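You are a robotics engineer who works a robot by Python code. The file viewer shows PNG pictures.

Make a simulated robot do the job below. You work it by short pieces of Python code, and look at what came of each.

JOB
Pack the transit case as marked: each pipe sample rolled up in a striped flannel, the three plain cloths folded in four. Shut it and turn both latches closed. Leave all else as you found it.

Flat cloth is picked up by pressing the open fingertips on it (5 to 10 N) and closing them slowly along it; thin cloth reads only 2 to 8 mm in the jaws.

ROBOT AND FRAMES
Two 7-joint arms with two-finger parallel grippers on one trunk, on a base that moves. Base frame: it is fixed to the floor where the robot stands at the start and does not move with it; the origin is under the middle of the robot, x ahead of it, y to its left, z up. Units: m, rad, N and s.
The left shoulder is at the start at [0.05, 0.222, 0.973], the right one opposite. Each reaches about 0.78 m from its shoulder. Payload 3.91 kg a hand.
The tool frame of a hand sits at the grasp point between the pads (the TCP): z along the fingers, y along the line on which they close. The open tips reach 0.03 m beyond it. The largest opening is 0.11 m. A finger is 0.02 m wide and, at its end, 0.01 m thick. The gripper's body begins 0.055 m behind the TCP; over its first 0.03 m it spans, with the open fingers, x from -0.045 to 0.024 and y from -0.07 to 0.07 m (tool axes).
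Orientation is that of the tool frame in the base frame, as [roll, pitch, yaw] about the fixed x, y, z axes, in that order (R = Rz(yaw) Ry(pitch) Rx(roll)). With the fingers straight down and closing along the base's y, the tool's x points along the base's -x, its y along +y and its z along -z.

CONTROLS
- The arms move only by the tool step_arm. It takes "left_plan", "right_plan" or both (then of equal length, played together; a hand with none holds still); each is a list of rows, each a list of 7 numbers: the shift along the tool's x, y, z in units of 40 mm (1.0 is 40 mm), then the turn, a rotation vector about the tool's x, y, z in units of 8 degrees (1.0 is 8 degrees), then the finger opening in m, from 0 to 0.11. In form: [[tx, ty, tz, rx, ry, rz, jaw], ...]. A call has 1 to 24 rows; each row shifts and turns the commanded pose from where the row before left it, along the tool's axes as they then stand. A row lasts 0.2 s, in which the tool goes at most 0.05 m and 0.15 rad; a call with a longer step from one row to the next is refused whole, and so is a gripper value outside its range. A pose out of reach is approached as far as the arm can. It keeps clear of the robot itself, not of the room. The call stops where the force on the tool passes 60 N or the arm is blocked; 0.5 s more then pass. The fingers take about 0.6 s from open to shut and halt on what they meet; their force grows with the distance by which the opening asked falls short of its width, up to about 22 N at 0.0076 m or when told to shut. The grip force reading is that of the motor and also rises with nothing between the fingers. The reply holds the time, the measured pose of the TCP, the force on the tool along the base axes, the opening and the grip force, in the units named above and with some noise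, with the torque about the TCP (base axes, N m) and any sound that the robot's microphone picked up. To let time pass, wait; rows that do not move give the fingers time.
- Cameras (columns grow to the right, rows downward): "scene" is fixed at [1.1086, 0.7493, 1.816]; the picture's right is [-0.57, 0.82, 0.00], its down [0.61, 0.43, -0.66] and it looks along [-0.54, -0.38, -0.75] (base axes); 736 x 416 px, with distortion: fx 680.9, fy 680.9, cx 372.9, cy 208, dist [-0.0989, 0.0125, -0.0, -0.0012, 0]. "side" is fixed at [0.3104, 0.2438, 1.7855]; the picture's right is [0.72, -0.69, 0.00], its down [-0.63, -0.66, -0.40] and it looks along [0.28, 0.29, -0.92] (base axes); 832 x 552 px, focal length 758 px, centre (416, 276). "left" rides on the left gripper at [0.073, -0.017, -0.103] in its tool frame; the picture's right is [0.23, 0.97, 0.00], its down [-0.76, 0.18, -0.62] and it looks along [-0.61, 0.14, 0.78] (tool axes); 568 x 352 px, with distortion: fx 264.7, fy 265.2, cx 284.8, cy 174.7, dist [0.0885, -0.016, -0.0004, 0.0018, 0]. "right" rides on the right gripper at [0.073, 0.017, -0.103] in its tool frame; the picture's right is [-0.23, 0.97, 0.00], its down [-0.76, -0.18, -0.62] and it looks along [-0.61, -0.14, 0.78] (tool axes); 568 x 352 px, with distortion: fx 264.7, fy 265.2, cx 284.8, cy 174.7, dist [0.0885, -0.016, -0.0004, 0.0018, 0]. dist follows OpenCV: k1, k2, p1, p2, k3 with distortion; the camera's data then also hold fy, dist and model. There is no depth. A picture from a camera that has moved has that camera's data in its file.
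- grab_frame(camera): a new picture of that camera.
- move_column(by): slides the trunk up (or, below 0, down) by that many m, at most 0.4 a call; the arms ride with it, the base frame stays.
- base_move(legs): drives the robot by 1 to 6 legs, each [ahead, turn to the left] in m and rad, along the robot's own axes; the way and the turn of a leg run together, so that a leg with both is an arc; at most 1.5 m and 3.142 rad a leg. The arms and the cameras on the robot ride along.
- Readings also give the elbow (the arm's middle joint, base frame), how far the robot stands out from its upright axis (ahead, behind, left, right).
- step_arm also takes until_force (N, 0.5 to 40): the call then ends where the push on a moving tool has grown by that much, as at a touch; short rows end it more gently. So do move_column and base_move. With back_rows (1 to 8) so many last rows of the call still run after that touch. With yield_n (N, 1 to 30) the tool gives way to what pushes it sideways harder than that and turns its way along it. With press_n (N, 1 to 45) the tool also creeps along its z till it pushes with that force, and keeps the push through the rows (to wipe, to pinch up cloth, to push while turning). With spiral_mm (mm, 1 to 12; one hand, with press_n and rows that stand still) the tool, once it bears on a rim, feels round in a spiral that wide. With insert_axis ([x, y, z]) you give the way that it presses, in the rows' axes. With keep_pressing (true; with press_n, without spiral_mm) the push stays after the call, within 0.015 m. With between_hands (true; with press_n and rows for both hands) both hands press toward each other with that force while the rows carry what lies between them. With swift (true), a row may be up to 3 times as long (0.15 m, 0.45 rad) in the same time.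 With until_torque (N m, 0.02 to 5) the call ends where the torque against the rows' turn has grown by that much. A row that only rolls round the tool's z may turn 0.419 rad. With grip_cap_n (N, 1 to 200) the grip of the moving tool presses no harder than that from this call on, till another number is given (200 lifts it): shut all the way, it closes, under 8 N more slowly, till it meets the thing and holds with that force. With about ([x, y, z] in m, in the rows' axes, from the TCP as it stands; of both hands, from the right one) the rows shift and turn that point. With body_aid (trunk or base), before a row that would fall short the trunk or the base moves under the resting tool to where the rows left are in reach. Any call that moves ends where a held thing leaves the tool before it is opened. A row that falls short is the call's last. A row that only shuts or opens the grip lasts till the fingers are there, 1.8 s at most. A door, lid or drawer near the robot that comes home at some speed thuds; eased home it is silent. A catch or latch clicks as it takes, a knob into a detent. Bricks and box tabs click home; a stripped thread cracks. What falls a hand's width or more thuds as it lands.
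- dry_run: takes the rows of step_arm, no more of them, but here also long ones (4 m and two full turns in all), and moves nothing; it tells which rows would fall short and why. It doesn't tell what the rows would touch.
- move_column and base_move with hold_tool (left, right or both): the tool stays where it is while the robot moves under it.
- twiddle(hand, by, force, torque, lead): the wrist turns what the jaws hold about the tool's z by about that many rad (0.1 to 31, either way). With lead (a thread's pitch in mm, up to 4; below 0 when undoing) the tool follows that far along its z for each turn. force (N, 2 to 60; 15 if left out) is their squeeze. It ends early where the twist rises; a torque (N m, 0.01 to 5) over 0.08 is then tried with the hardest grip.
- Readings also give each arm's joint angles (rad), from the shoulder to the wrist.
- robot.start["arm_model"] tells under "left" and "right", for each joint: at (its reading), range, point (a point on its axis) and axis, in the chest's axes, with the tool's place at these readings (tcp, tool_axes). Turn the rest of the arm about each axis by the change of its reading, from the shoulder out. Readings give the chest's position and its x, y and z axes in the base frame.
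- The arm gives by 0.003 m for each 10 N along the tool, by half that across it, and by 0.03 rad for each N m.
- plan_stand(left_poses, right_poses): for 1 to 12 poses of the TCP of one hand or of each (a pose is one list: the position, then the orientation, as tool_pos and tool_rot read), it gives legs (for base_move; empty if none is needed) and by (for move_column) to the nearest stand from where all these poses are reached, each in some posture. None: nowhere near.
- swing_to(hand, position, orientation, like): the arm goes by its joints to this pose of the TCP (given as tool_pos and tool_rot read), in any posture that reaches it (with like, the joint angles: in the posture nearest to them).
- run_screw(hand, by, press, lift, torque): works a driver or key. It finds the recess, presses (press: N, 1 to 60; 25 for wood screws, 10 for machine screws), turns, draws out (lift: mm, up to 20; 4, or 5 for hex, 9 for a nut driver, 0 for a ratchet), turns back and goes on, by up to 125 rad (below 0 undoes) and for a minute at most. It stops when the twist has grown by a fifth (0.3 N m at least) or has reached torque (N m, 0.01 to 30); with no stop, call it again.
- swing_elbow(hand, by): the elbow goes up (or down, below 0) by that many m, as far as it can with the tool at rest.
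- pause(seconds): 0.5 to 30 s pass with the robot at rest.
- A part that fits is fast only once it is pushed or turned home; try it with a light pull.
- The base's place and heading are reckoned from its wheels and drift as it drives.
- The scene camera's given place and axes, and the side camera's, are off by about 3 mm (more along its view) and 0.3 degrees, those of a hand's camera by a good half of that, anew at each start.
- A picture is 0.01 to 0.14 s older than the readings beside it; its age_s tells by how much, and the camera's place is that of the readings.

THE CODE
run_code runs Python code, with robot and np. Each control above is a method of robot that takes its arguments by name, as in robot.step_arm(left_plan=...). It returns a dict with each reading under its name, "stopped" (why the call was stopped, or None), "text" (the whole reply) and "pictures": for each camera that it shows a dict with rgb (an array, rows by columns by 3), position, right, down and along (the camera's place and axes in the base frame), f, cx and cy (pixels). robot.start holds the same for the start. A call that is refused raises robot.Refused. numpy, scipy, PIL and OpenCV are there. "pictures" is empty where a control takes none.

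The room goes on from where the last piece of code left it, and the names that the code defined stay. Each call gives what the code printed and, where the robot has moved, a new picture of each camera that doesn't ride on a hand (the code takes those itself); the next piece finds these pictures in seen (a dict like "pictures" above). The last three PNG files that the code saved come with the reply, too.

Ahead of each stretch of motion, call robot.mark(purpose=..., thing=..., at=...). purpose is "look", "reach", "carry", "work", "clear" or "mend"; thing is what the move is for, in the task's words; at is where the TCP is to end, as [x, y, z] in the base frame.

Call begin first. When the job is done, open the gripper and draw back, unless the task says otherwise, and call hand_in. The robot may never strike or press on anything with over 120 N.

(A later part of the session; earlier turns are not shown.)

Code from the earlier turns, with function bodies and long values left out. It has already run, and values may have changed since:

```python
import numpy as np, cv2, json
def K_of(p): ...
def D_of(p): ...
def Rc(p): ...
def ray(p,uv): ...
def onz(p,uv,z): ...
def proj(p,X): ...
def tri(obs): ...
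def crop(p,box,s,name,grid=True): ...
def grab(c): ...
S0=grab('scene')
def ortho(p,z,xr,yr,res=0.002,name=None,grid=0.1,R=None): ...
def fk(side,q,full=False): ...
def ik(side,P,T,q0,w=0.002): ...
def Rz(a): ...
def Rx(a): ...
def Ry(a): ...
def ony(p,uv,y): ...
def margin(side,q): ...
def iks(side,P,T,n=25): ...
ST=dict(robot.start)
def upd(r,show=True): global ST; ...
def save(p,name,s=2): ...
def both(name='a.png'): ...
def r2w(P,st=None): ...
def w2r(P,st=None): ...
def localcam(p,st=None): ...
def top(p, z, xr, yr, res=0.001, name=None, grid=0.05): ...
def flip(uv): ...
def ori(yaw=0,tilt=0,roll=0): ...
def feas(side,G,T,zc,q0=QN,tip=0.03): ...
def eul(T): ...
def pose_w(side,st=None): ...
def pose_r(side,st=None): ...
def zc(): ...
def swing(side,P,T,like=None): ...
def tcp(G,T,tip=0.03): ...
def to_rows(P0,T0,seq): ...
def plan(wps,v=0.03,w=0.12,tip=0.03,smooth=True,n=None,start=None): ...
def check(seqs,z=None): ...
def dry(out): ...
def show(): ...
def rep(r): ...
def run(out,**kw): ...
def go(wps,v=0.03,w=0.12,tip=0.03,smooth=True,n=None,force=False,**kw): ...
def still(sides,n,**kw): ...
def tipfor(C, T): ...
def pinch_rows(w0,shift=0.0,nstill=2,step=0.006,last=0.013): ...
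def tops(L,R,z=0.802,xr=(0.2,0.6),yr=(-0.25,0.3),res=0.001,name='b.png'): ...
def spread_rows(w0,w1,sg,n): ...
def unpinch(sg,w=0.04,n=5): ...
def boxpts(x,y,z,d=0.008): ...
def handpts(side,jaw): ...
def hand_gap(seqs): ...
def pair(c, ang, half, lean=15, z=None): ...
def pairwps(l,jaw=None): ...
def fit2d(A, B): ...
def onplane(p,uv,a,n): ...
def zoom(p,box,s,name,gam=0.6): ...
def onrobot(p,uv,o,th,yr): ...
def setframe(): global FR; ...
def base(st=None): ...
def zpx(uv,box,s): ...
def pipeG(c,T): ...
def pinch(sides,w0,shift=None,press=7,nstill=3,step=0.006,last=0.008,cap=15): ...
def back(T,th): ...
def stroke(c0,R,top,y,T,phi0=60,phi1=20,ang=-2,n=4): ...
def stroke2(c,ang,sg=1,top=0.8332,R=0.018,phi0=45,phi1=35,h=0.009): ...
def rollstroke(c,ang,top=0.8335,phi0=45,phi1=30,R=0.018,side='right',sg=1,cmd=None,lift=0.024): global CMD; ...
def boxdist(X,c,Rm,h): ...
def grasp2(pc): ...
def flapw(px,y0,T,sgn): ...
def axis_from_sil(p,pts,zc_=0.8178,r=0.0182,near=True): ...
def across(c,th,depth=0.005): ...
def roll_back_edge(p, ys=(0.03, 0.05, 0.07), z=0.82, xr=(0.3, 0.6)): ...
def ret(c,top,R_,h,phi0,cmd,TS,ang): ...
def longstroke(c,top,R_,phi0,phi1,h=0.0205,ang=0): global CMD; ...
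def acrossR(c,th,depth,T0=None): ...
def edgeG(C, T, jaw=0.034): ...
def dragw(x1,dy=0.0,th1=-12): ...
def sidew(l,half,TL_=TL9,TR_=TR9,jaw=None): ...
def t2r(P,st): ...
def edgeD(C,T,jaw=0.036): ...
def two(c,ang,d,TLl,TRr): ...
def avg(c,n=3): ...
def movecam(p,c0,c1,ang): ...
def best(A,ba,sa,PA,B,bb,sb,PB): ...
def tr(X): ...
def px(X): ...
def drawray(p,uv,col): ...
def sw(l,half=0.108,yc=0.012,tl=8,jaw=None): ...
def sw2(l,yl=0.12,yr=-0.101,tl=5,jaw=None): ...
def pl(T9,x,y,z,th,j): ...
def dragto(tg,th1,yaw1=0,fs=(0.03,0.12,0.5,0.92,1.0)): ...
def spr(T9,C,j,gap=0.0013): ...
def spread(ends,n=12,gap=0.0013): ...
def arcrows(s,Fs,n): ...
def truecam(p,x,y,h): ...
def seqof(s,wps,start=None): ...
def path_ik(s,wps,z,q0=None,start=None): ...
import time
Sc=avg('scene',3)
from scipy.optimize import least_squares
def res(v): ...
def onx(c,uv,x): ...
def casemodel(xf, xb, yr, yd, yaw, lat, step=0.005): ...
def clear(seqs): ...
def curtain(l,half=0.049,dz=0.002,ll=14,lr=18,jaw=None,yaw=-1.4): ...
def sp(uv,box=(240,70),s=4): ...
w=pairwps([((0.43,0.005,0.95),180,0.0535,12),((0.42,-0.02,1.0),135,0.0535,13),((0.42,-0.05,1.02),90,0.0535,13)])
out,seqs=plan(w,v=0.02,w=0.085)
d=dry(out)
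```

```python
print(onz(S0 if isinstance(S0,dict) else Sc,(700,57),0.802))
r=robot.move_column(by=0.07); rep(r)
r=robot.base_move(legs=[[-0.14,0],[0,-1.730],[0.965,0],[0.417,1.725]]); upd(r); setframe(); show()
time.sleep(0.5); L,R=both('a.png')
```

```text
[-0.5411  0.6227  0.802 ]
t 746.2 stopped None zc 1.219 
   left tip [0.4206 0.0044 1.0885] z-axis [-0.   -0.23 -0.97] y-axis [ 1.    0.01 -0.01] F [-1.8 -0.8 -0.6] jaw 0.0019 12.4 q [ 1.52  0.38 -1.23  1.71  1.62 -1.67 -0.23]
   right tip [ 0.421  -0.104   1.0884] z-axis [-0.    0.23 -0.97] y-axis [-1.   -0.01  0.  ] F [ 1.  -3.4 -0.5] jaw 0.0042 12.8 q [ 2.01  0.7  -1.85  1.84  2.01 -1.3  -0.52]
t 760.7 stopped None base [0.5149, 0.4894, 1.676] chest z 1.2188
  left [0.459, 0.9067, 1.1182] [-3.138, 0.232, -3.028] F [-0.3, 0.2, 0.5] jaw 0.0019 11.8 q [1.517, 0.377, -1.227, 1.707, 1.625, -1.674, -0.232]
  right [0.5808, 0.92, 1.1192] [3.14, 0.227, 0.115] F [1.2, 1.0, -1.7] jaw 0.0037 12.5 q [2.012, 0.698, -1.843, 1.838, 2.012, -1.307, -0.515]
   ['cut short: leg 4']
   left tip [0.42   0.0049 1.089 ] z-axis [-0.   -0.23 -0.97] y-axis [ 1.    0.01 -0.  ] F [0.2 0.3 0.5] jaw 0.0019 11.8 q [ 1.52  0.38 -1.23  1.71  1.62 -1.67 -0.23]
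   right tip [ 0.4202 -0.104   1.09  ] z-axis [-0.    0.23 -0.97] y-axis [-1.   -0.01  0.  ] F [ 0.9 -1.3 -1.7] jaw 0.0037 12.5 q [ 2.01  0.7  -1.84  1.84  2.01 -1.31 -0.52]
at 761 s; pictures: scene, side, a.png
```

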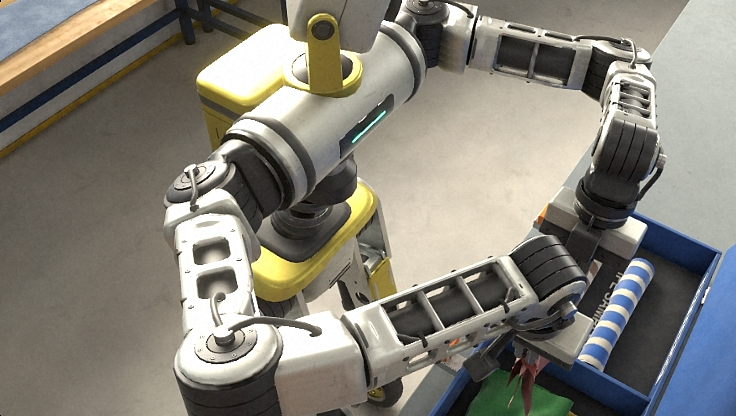

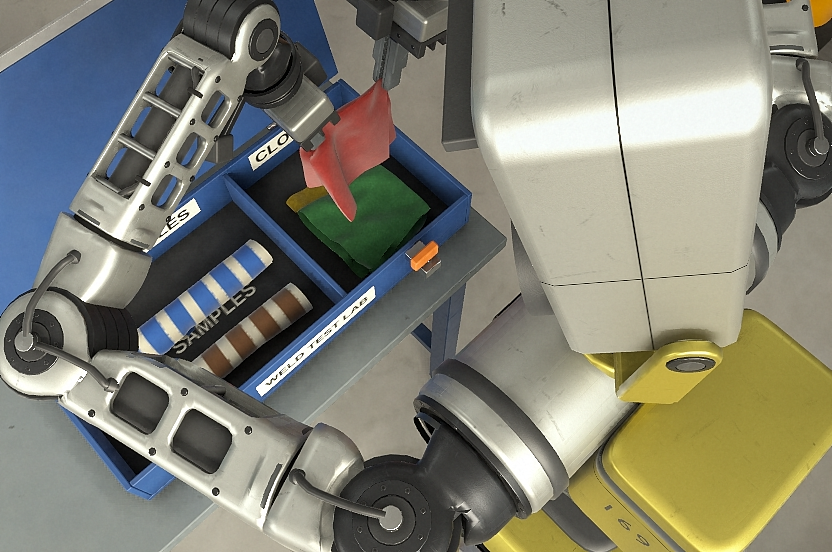

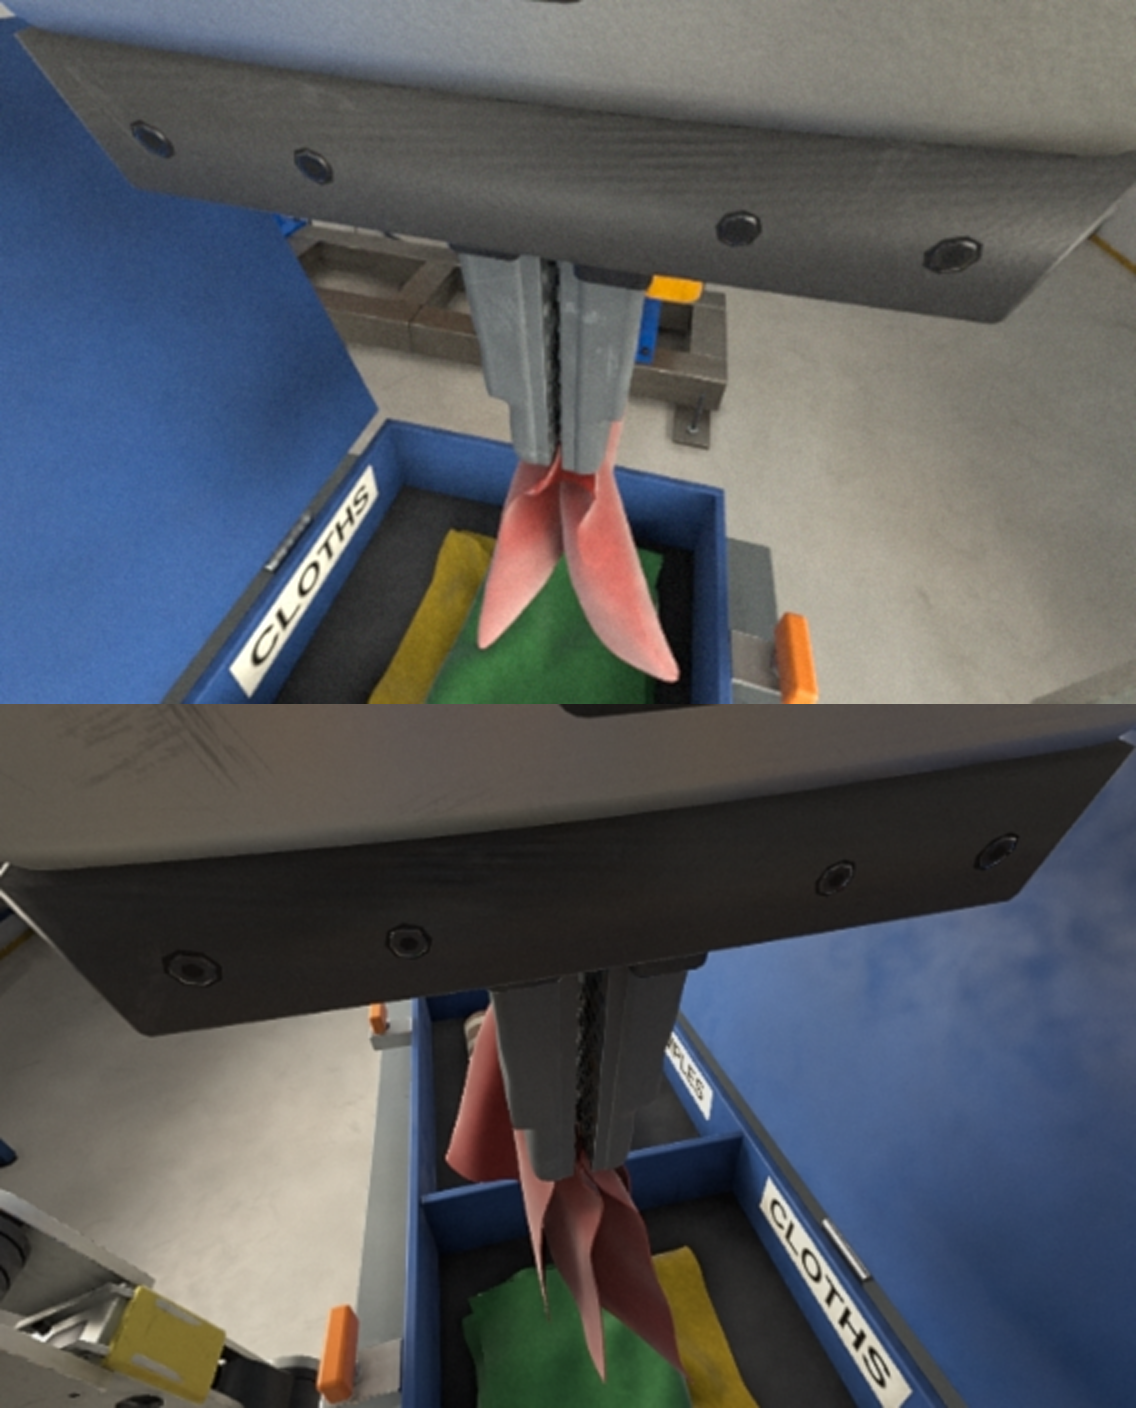

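```python
L=avg('left',3); R=avg('right',3); l=localcam(L); r=localcam(R); Sd=avg('side',3); Sc=avg('scene',3)
pr=[onz(c,flip(uv),0.875)[:2] for c,uv in [(l,(387,420)),(l,(722,490)),(r,(423,1197)),(r,(741,1137))]]
print(np.round(pr,4))
pw=[onz(Sd,uv,0.875) for uv in [(340,80),(471,193),(346,294),(226,175)]]
s=least_squares(res,[0.57,0.25,91]); print(s.x,s.fun.round(3)); TP=s.x
sd=truecam(Sd,*TP); sc=truecam(Sc,*TP)
print('near leg',tri([(l,flip((674,680))),(r,flip((447,1163))),(sd,(352,221))]))
print('far leg',tri([(l,flip((484,648))),(sd,(309,188))]))
print('top near corner',tri([(r,flip((546,1322))),(sd,(389,158))]))
print('green',[onz(sd,uv,0.835).round(3) for uv in [(298,213),(377,164),(430,208),(371,270)]])
print('green fold',tri([(r,flip((680,1345))),(l,flip((478,608)))]))
crop(Sd['rgb'],(260,60,480,290),4,'a.png',False); crop(Sc['rgb'],(440,300,620,416),6,'b.png',False)
```

```text
[[ 0.5995 -0.1699]
 [ 0.3259 -0.1728]
 [ 0.3366  0.0634]
 [ 0.5907  0.0571]]
[ 0.5677  0.24   90.9025] [ 0.002  0.002  0.006 -0.002 -0.006 -0.002 -0.002  0.002]
near leg (array([0.3691, 0.0071, 0.9694]), [array([ 1.5, -0.7]), array([0.4, 0.5]), array([ 1. , -0.1])])
far leg (array([0.4456, 0.0118, 0.9617]), [array([ 0.1, -0.9]), array([ 0.2, -0.5])])
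top near corner (array([ 0.4079, -0.0897,  0.9602]), [array([ 0.4, -0.5]), array([-0.4, -0.2])])
green [array([0.493, 0.013, 0.835]), array([ 0.473, -0.123,  0.835]), array([ 0.367, -0.126,  0.835]), array([0.355, 0.   , 0.835])]
green fold (array([ 0.4874, -0.0632,  0.8322]), [array([ 4. , -1.3]), array([3.7, 1.5])])
at 762 s; pictures: a.png, b.png
```

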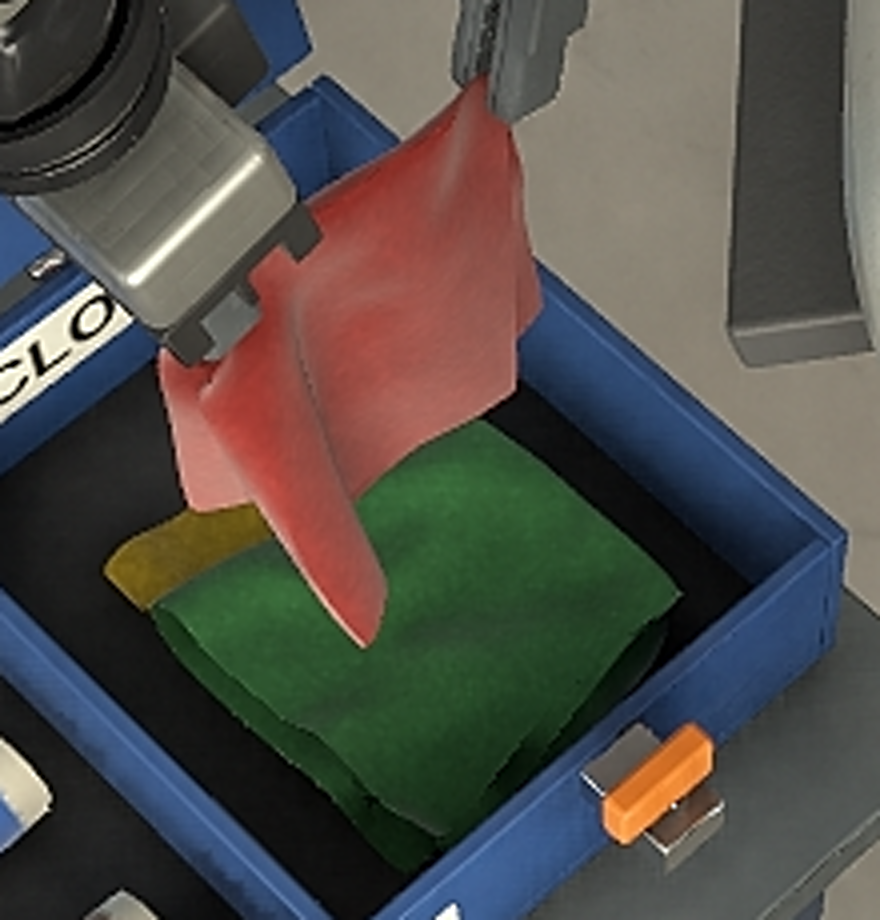

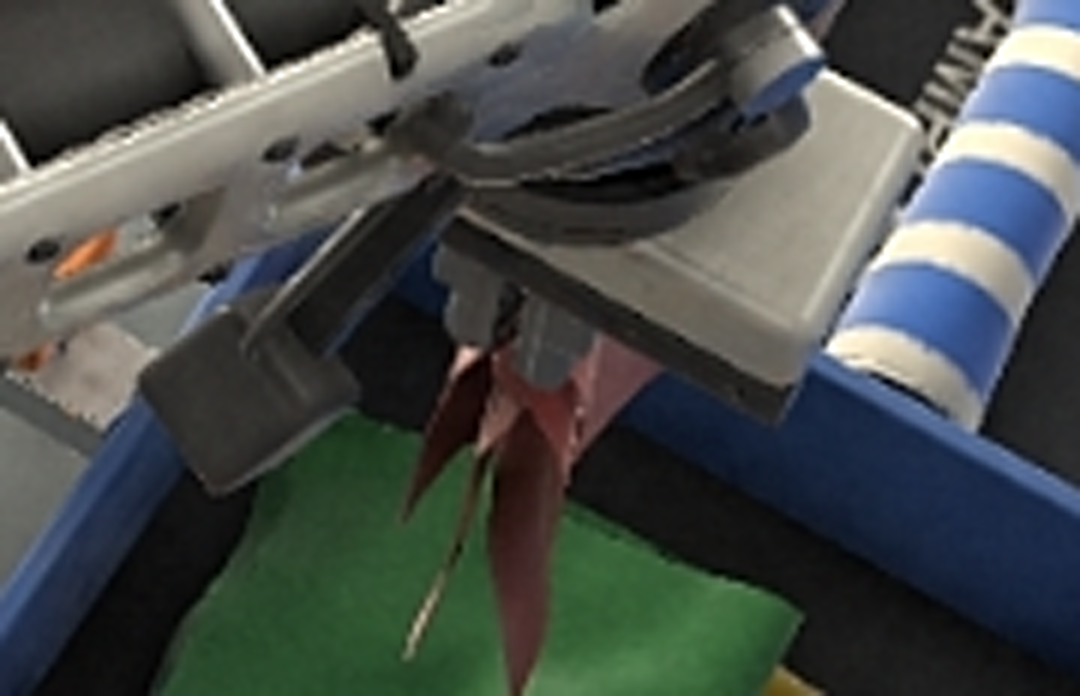

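```python
CASE=casemodel(0.326,0.600,-0.172,0.06,-0.9,[0.12,0.452])
def cur2(l): return curtain(l,half=0.0535,dz=0,ll=13,lr=13,yaw=-0.9)
out,seqs=plan(cur2([(0.398,-0.05,1.0,0),(0.373,-0.05,0.981,0),(0.393,-0.05,0.966,1),(0.426,-0.05,0.950,2),(0.476,-0.05,0.902,4),(0.505,-0.05,0.868,6),(0.517,-0.05,0.851,7)]),v=0.012,w=0.06)
cl=clear(seqs); d=dry(out); print(len(out['left']),check(seqs),hand_gap(seqs).min(),cl,d)
if 'every row is in reach' in d and min(v.min() for v in cl.values())>0.008:
    robot.mark(purpose='carry',thing='red cloth',at=r2w([0.517,0.003,0.88]).tolist())
    run(out)
    L,R=both('a.png'); Sd=avg('side',3); crop(Sd['rgb'],(240,70,480,300),4,'b.png',False)
```

```text
27 {'left': (np.float64(0.0), np.float64(0.36), array([ 1.2 ,  0.12, -1.41,  0.89,  1.46, -1.36, -0.84])), 'right': (np.float64(0.0), np.float64(0.43), array([ 1.45,  0.38, -1.94,  1.1 ,  1.94, -1.1 , -0.93]))} 0.038 {'left': array([0.173, 0.172, 0.167, 0.156, 0.146, 0.136, 0.126, 0.116, 0.104, 0.092, 0.087, 0.089, 0.094, 0.091, 0.087, 0.081, 0.075, 0.068, 0.061, 0.055,
       0.049, 0.045, 0.042, 0.039, 0.037, 0.027, 0.018]), 'right': array([0.17 , 0.169, 0.167, 0.155, 0.145, 0.134, 0.124, 0.115, 0.102, 0.09 , 0.085, 0.087, 0.092, 0.098, 0.094, 0.089, 0.084, 0.078, 0.072, 0.067,
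       0.063, 0.059, 0.057, 0.047, 0.037, 0.027, 0.018])} every row is in reach
t 768.4 stopped None zc 1.22 ["left joints allow a turn about the tool's z of: [2.094, -3.84]", "right joints allow a turn about the tool's z of: [4.189, -2.094]"]
   left tip [0.5181 0.0034 0.8503] z-axis [-0.12 -0.22 -0.97] y-axis [ 0.99 -0.02 -0.12] F [-1.6 -2.  -0.1] jaw 0.0019 11.7 q [ 1.19  0.12 -1.41  0.89  1.46 -1.36 -0.85]
   right tip [ 0.5168 -0.1036  0.8513] z-axis [-0.11  0.22 -0.97] y-axis [-0.99  0.02  0.12] F [ 0.7 -3.6 -0.1] jaw 0.0037 12.1 q [ 1.46  0.37 -1.95  1.1   1.95 -1.1  -0.94]
at 768 s; pictures: scene, side, a.png, b.png
```

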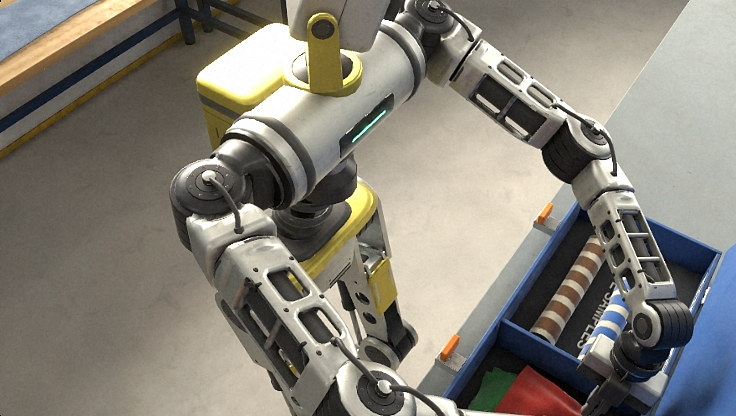

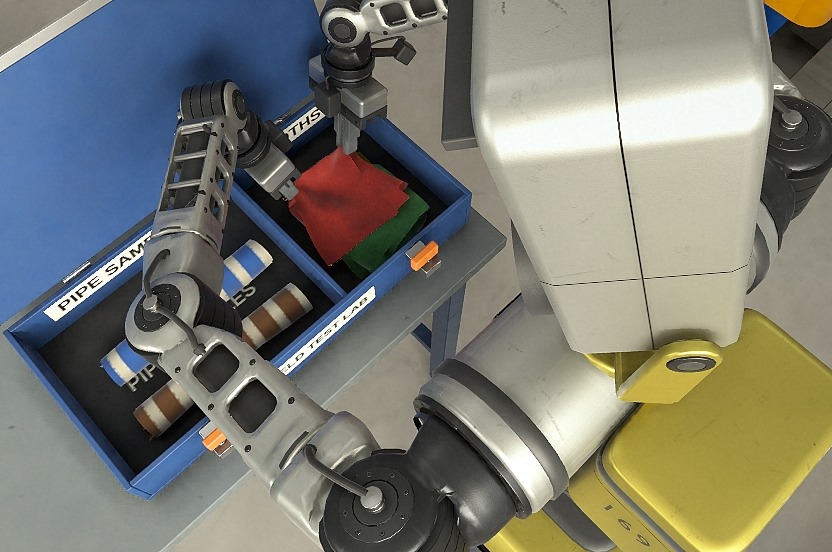

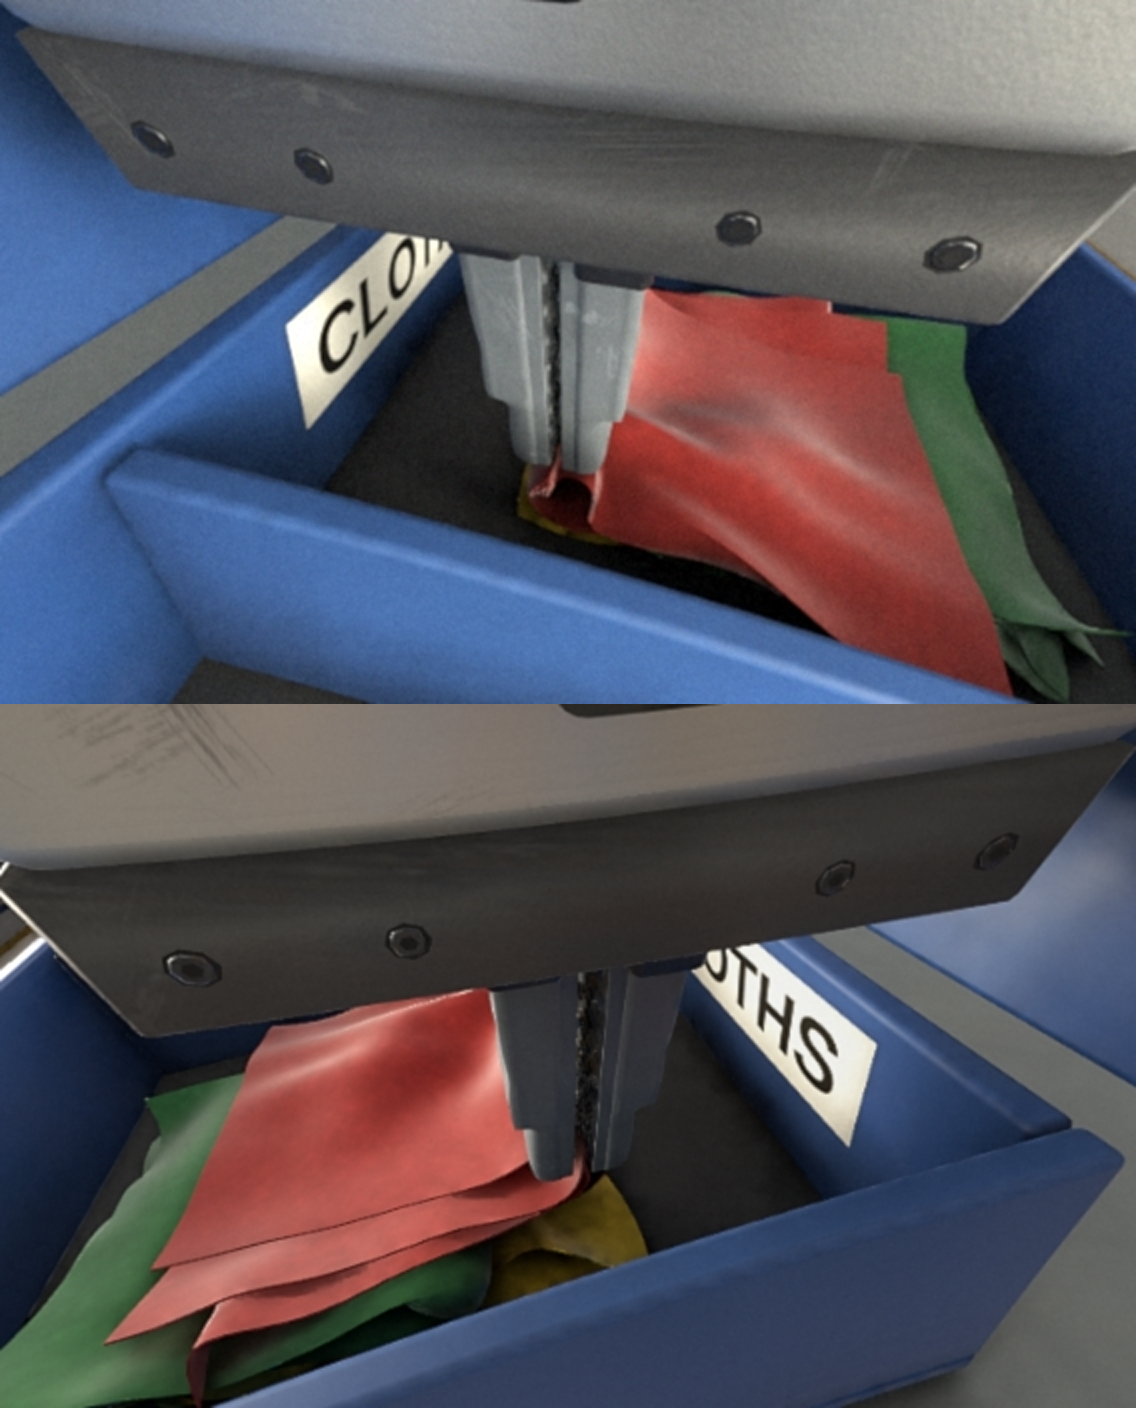

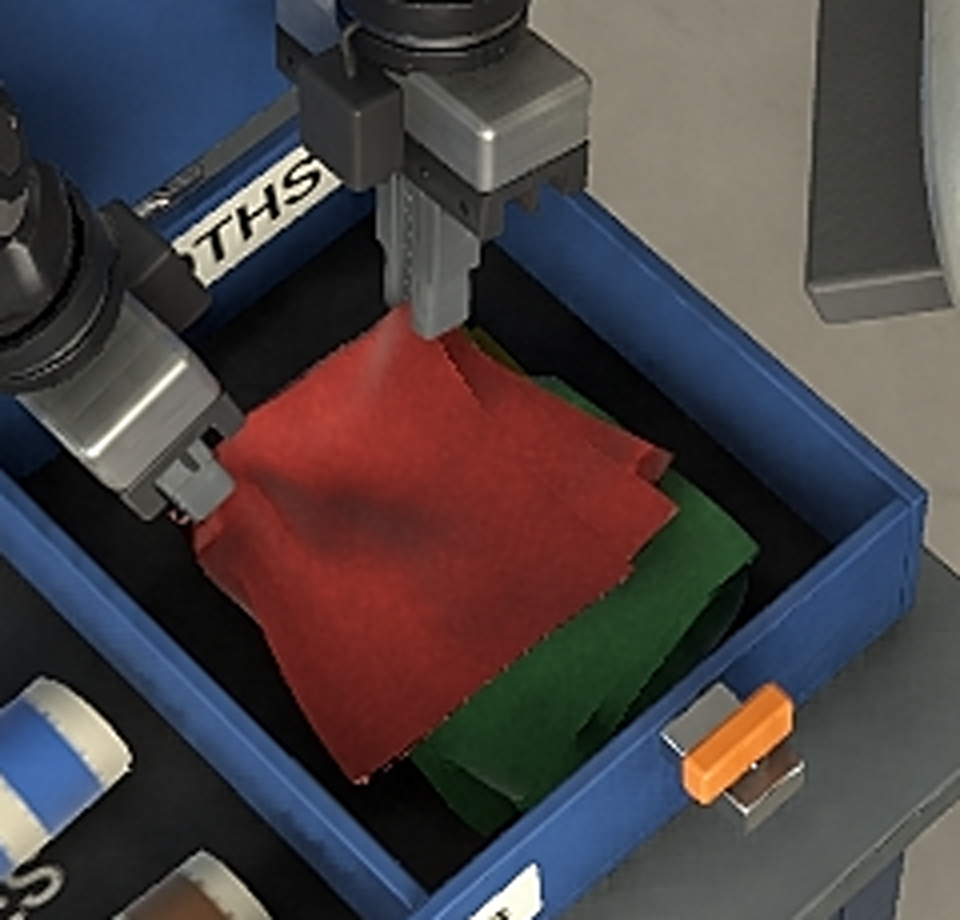

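```python
L=avg('left',5); R=avg('right',5); l=localcam(L); r=localcam(R); Sd=avg('side',5); Sc=avg('scene',5); sd=truecam(Sd,*TP); sc=truecam(Sc,*TP)
zoom(R,(30,225,260,352),5,'a.png',0.55); zoom(L,(250,130,568,352),4,'b.png',0.5)
crop((255*(Sd['rgb']/255.)**0.6).astype('u1'),(280,140,440,290),6,'c.png',False)
print('c1',tri([(r,flip((152,1269))),(l,flip((901,375))),(sd,sp((633,570)))]))
print('c2',tri([(r,flip((104,1343))),(l,flip((887,322))),(sd,sp((678,511)))]))
print('c3',tri([(r,flip((195,1346))),(l,flip((830,301))),(sd,sp((671,456)))]))
```

```text
c1 (array([ 0.3932, -0.0896,  0.8383]), [array([1.4, 1.7]), array([ 1. , -2.2]), array([ 0.7, -1.1])])
c2 (array([ 0.3964, -0.1148,  0.8463]), [array([1.6, 1.7]), array([ 0.5, -2.5]), array([ 0.5, -1.4])])
c3 (array([ 0.4171, -0.1261,  0.8449]), [array([ 6.8, -6.6]), array([-0.6, -1.5]), array([-2.2, -1. ])])
at 768 s; pictures: a.png, b.png, c.png
```

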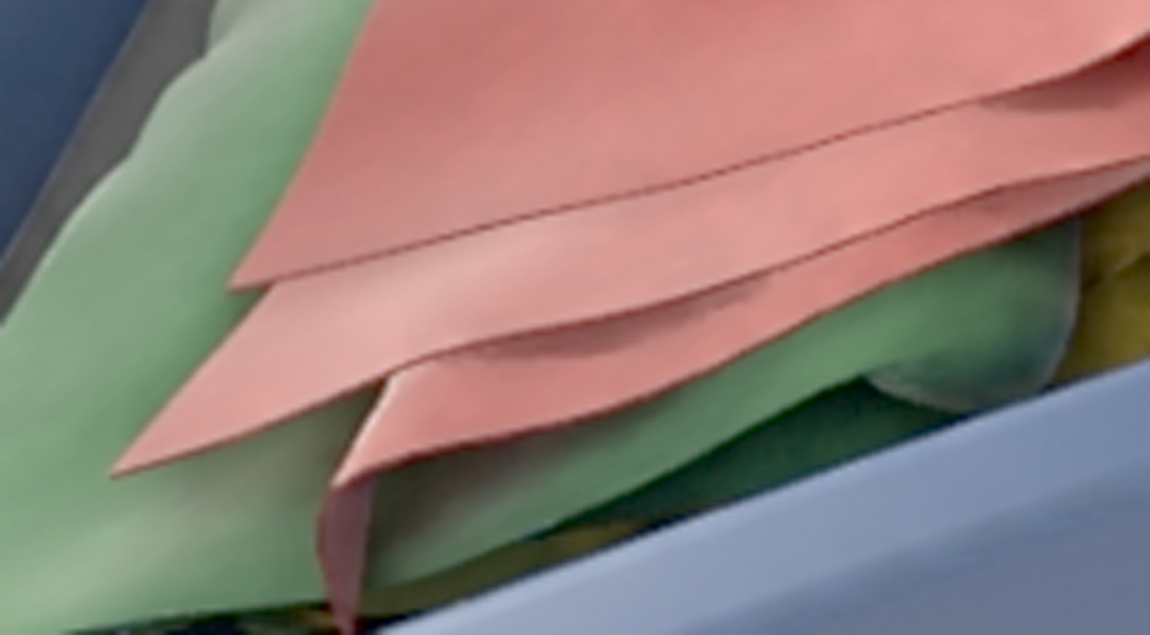

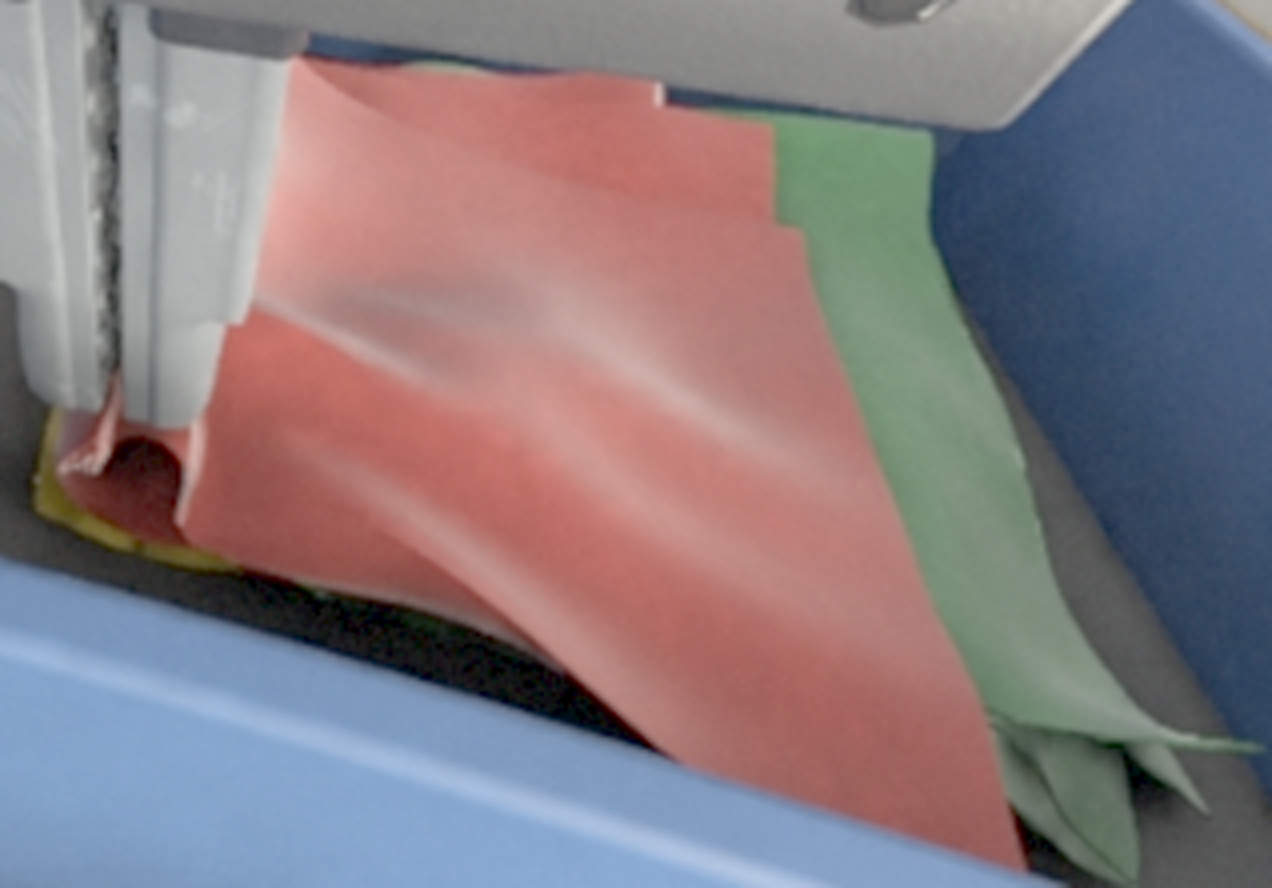

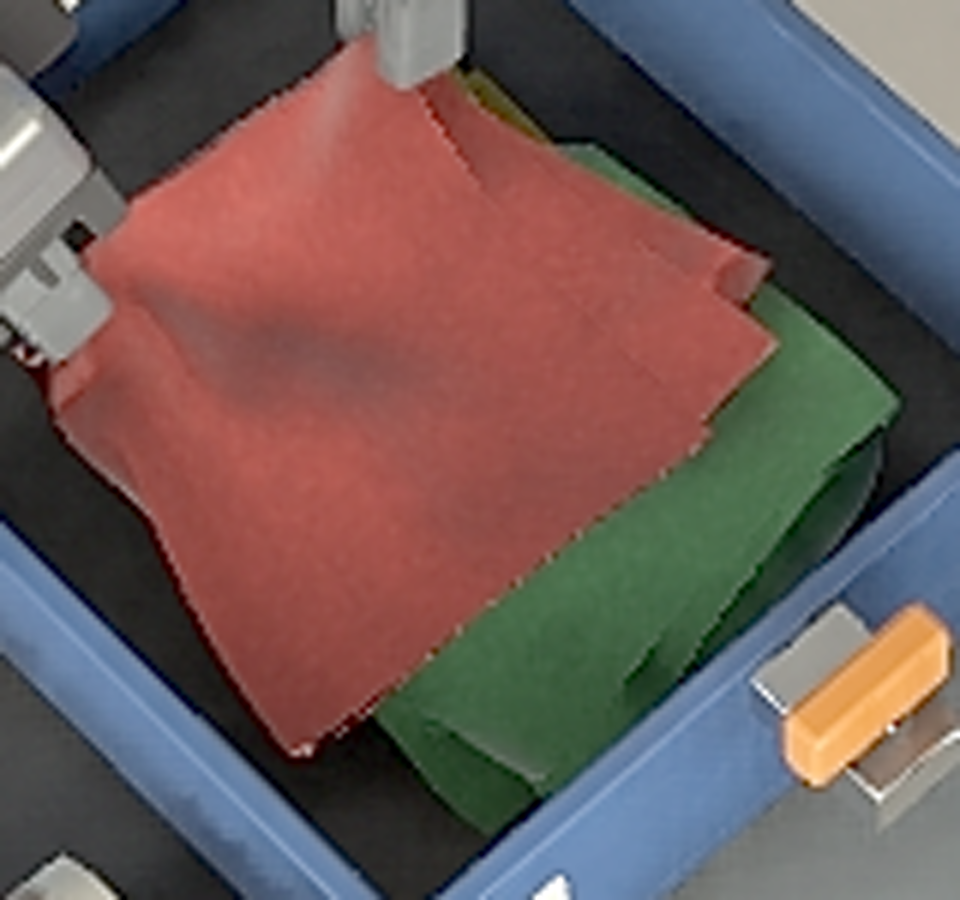

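```python
out,seqs=plan(cur2([(0.541,-0.05,0.847,-9)]),v=0.005,w=0.05)
cl=clear(seqs); d=dry(out); print(len(out['left']),cl,d)
if 'every row is in reach' in d and min(v.min() for v in cl.values())>0.008:
    run(out)
    L=avg('left',3); R=avg('right',3); Sd=avg('side',3)
    zoom(R,(30,225,330,352),4,'a.png',0.55); zoom(L,(250,130,568,352),4,'b.png',0.5)
    crop((255*(Sd['rgb']/255.)**0.6).astype('u1'),(260,120,440,290),6,'c.png',False)
```

```text
6 {'left': array([0.017, 0.018, 0.018, 0.018, 0.019, 0.019]), 'right': array([0.017, 0.017, 0.018, 0.018, 0.019, 0.019])} every row is in reach
t 769.9 stopped None zc 1.22 ["left joints allow a turn about the tool's z of: [2.269, -3.84]", "right joints allow a turn about the tool's z of: [3.84, -2.269]"]
   left tip [0.5416 0.0041 0.8474] z-axis [ 0.15 -0.22 -0.96] y-axis [ 0.99 -0.02  0.16] F [-2.1 -1.   0.7] jaw 0.0019 11.5 q [ 1.18  0.22 -1.46  1.14  1.23 -1.16 -0.69]
   right tip [ 0.5393 -0.1039  0.8464] z-axis [ 0.15  0.22 -0.96] y-axis [-0.99  0.01 -0.15] F [ 0.5 -4.7 -2.1] jaw 0.0037 11.7 q [ 1.5   0.45 -2.02  1.31  1.67 -0.82 -0.73]
at 770 s; pictures: scene, side, a.png, b.png, c.png
```

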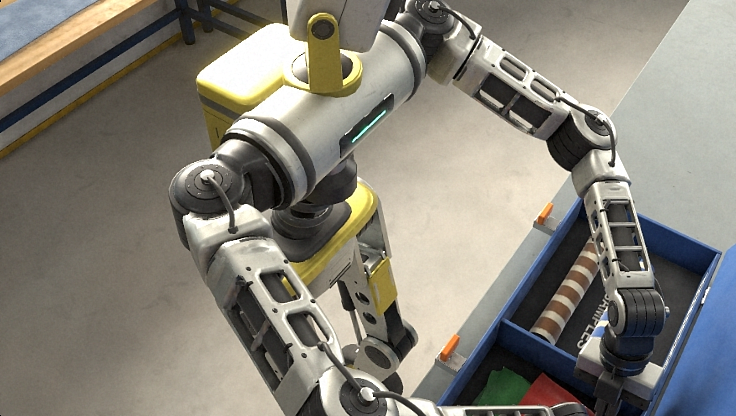

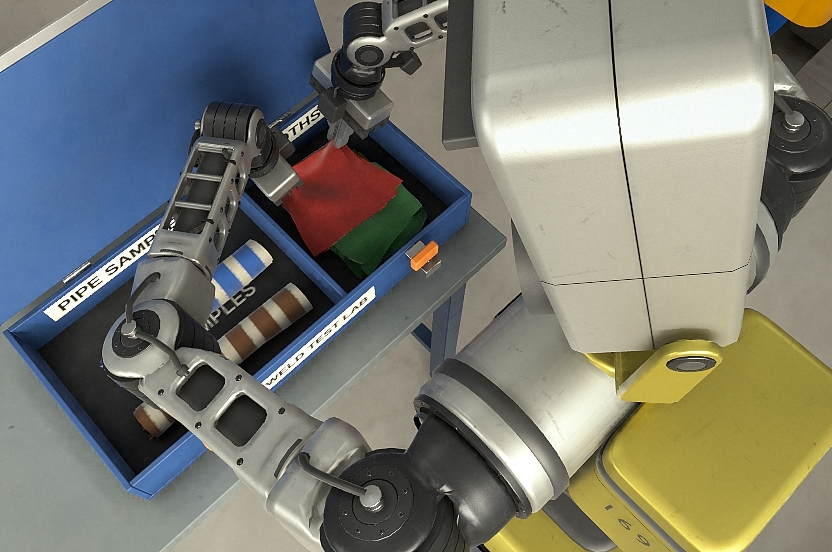

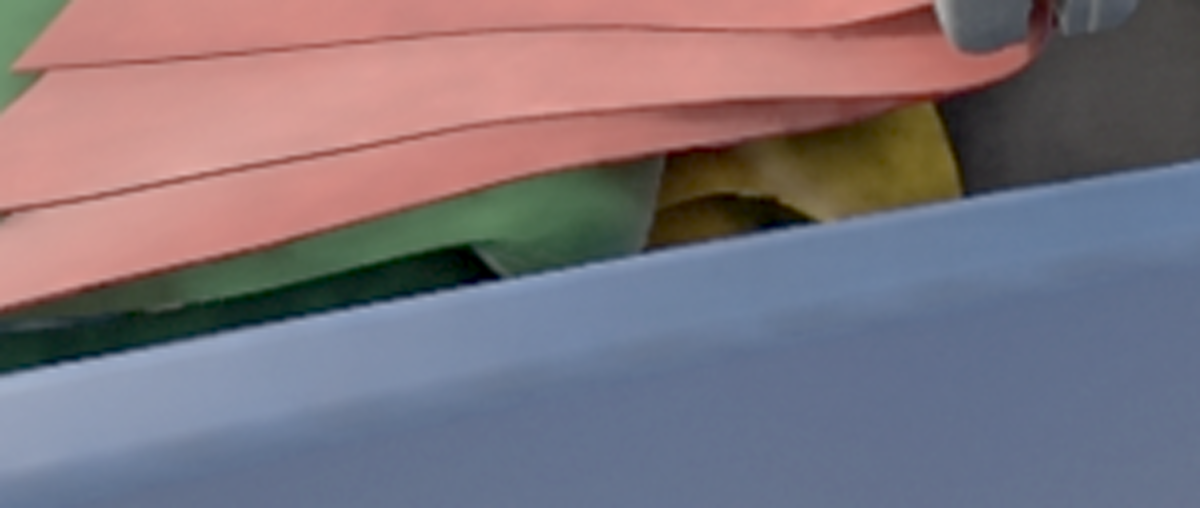

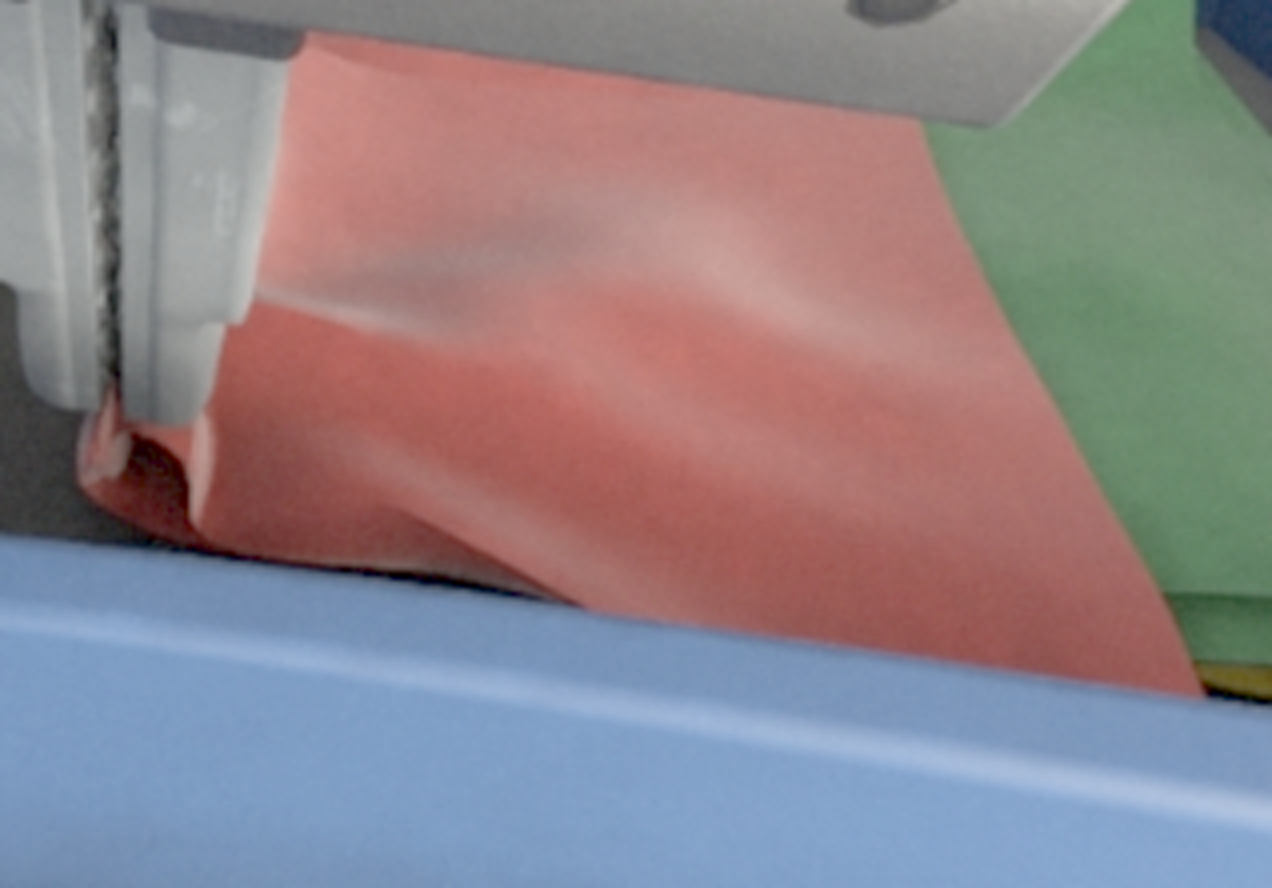

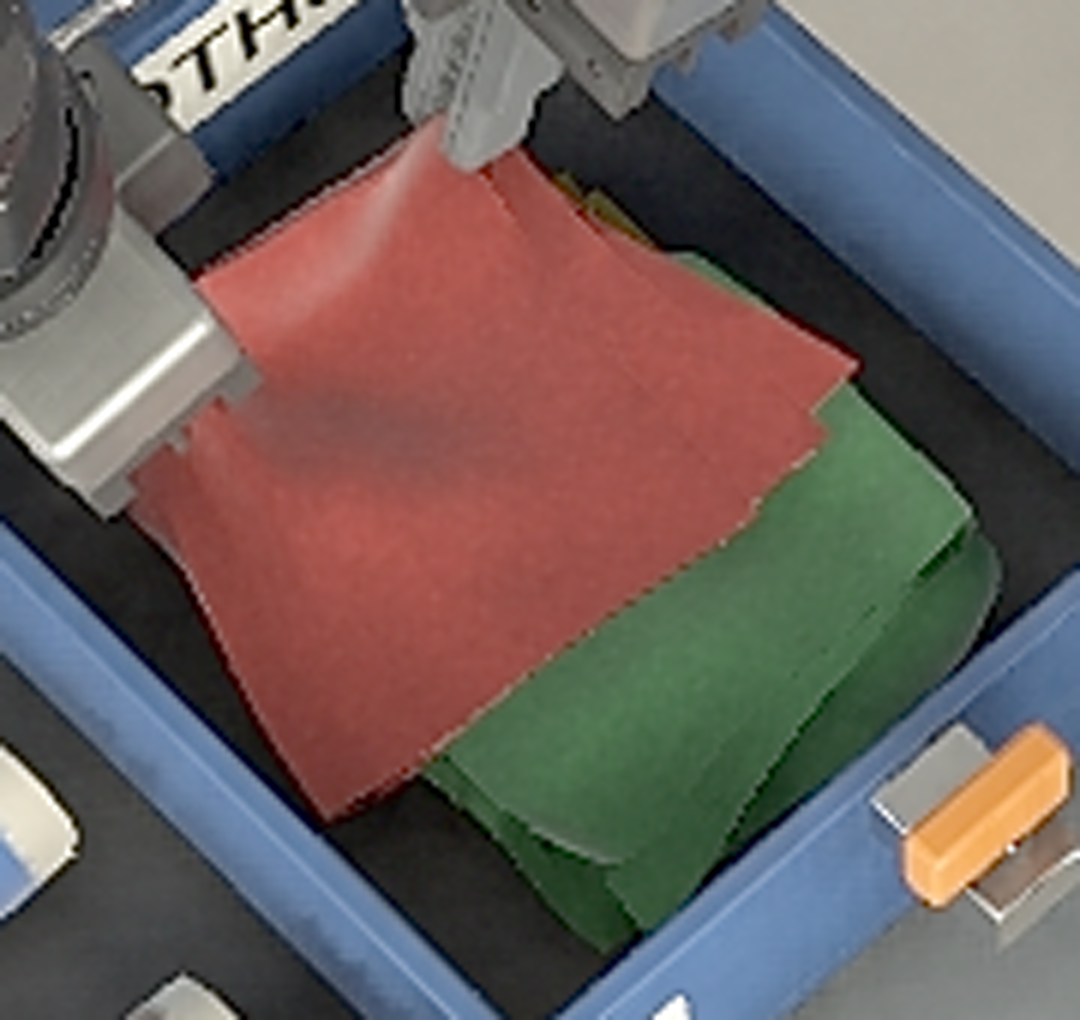

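```python
o1,s1=plan(cur2([(0.542,-0.05,0.836,-10,0.0),(0.543,-0.05,0.835,-11,0.026)]),v=0.006,w=0.06,n=4)
print(clear(s1))
robot.mark(purpose='clear',thing='red cloth',at=r2w([0.47,0.003,0.98]).tolist())
run(o1,grip_cap_n=200)
o2,s2=plan(cur2([(0.551,-0.05,0.839,-14,0.026),(0.548,-0.05,0.868,-14,0.026),(0.47,-0.05,0.96,-5,0.03)]),v=0.014,w=0.06)
print(clear(s2))
if ST['left_opening']>0.015 and ST['right_opening']>0.015 and min(v.min() for v in clear(s2).values())>0.006:
    run(o2)
    L,R=both('a.png'); Sd=avg('side',3); crop((255*(Sd['rgb']/255.)**0.6).astype('u1'),(240,100,460,300),5,'b.png',False)
```

```text
{'left': array([0.019, 0.018, 0.017, 0.018]), 'right': array([0.019, 0.018, 0.017, 0.018])}
t 771.6 stopped None zc 1.22 ["left joints allow a turn about the tool's z of: [2.269, -4.363]", "right joints allow a turn about the tool's z of: [3.84, -2.269]"]
   left tip [0.5438 0.0031 0.835 ] z-axis [ 0.18 -0.23 -0.96] y-axis [ 0.98 -0.02  0.19] F [ 0.4 -0.4  1.2] jaw 0.0258 0.0 q [ 1.15  0.22 -1.47  1.14  1.19 -1.1  -0.68]
   right tip [ 0.5425 -0.1031  0.835 ] z-axis [ 0.19  0.23 -0.96] y-axis [-0.98  0.02 -0.19] F [ 2.5 -3.4 -1.3] jaw 0.0261 0.1 q [ 1.48  0.45 -2.03  1.31  1.62 -0.76 -0.7 ]
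{'left': array([0.016, 0.017, 0.019, 0.023, 0.032, 0.04 , 0.048, 0.057, 0.066, 0.074, 0.082, 0.09 ]), 'right': array([0.016, 0.017, 0.019, 0.023, 0.032, 0.04 , 0.048, 0.057, 0.068, 0.079, 0.091, 0.098])}
t 774.6 stopped None zc 1.219 ["left joints allow a turn about the tool's z of: [2.618, -3.491]", "right joints allow a turn about the tool's z of: [3.665, -2.443]"]
   left tip [0.4711 0.0034 0.9604] z-axis [ 0.09 -0.23 -0.97] y-axis [ 1.   -0.01  0.09] F [ 0.4 -1.1  0.2] jaw 0.0288 0.1 q [ 1.32  0.38 -1.39  1.6   1.34 -1.42 -0.4 ]
   right tip [ 0.4696 -0.103   0.9602] z-axis [ 0.09  0.22 -0.97] y-axis [-1.    0.02 -0.09] F [ 1.6 -1.8 -2.3] jaw 0.0291 0.2 q [ 1.79  0.62 -2.01  1.74  1.74 -1.   -0.52]
at 775 s; pictures: scene, side, a.png, b.png
```

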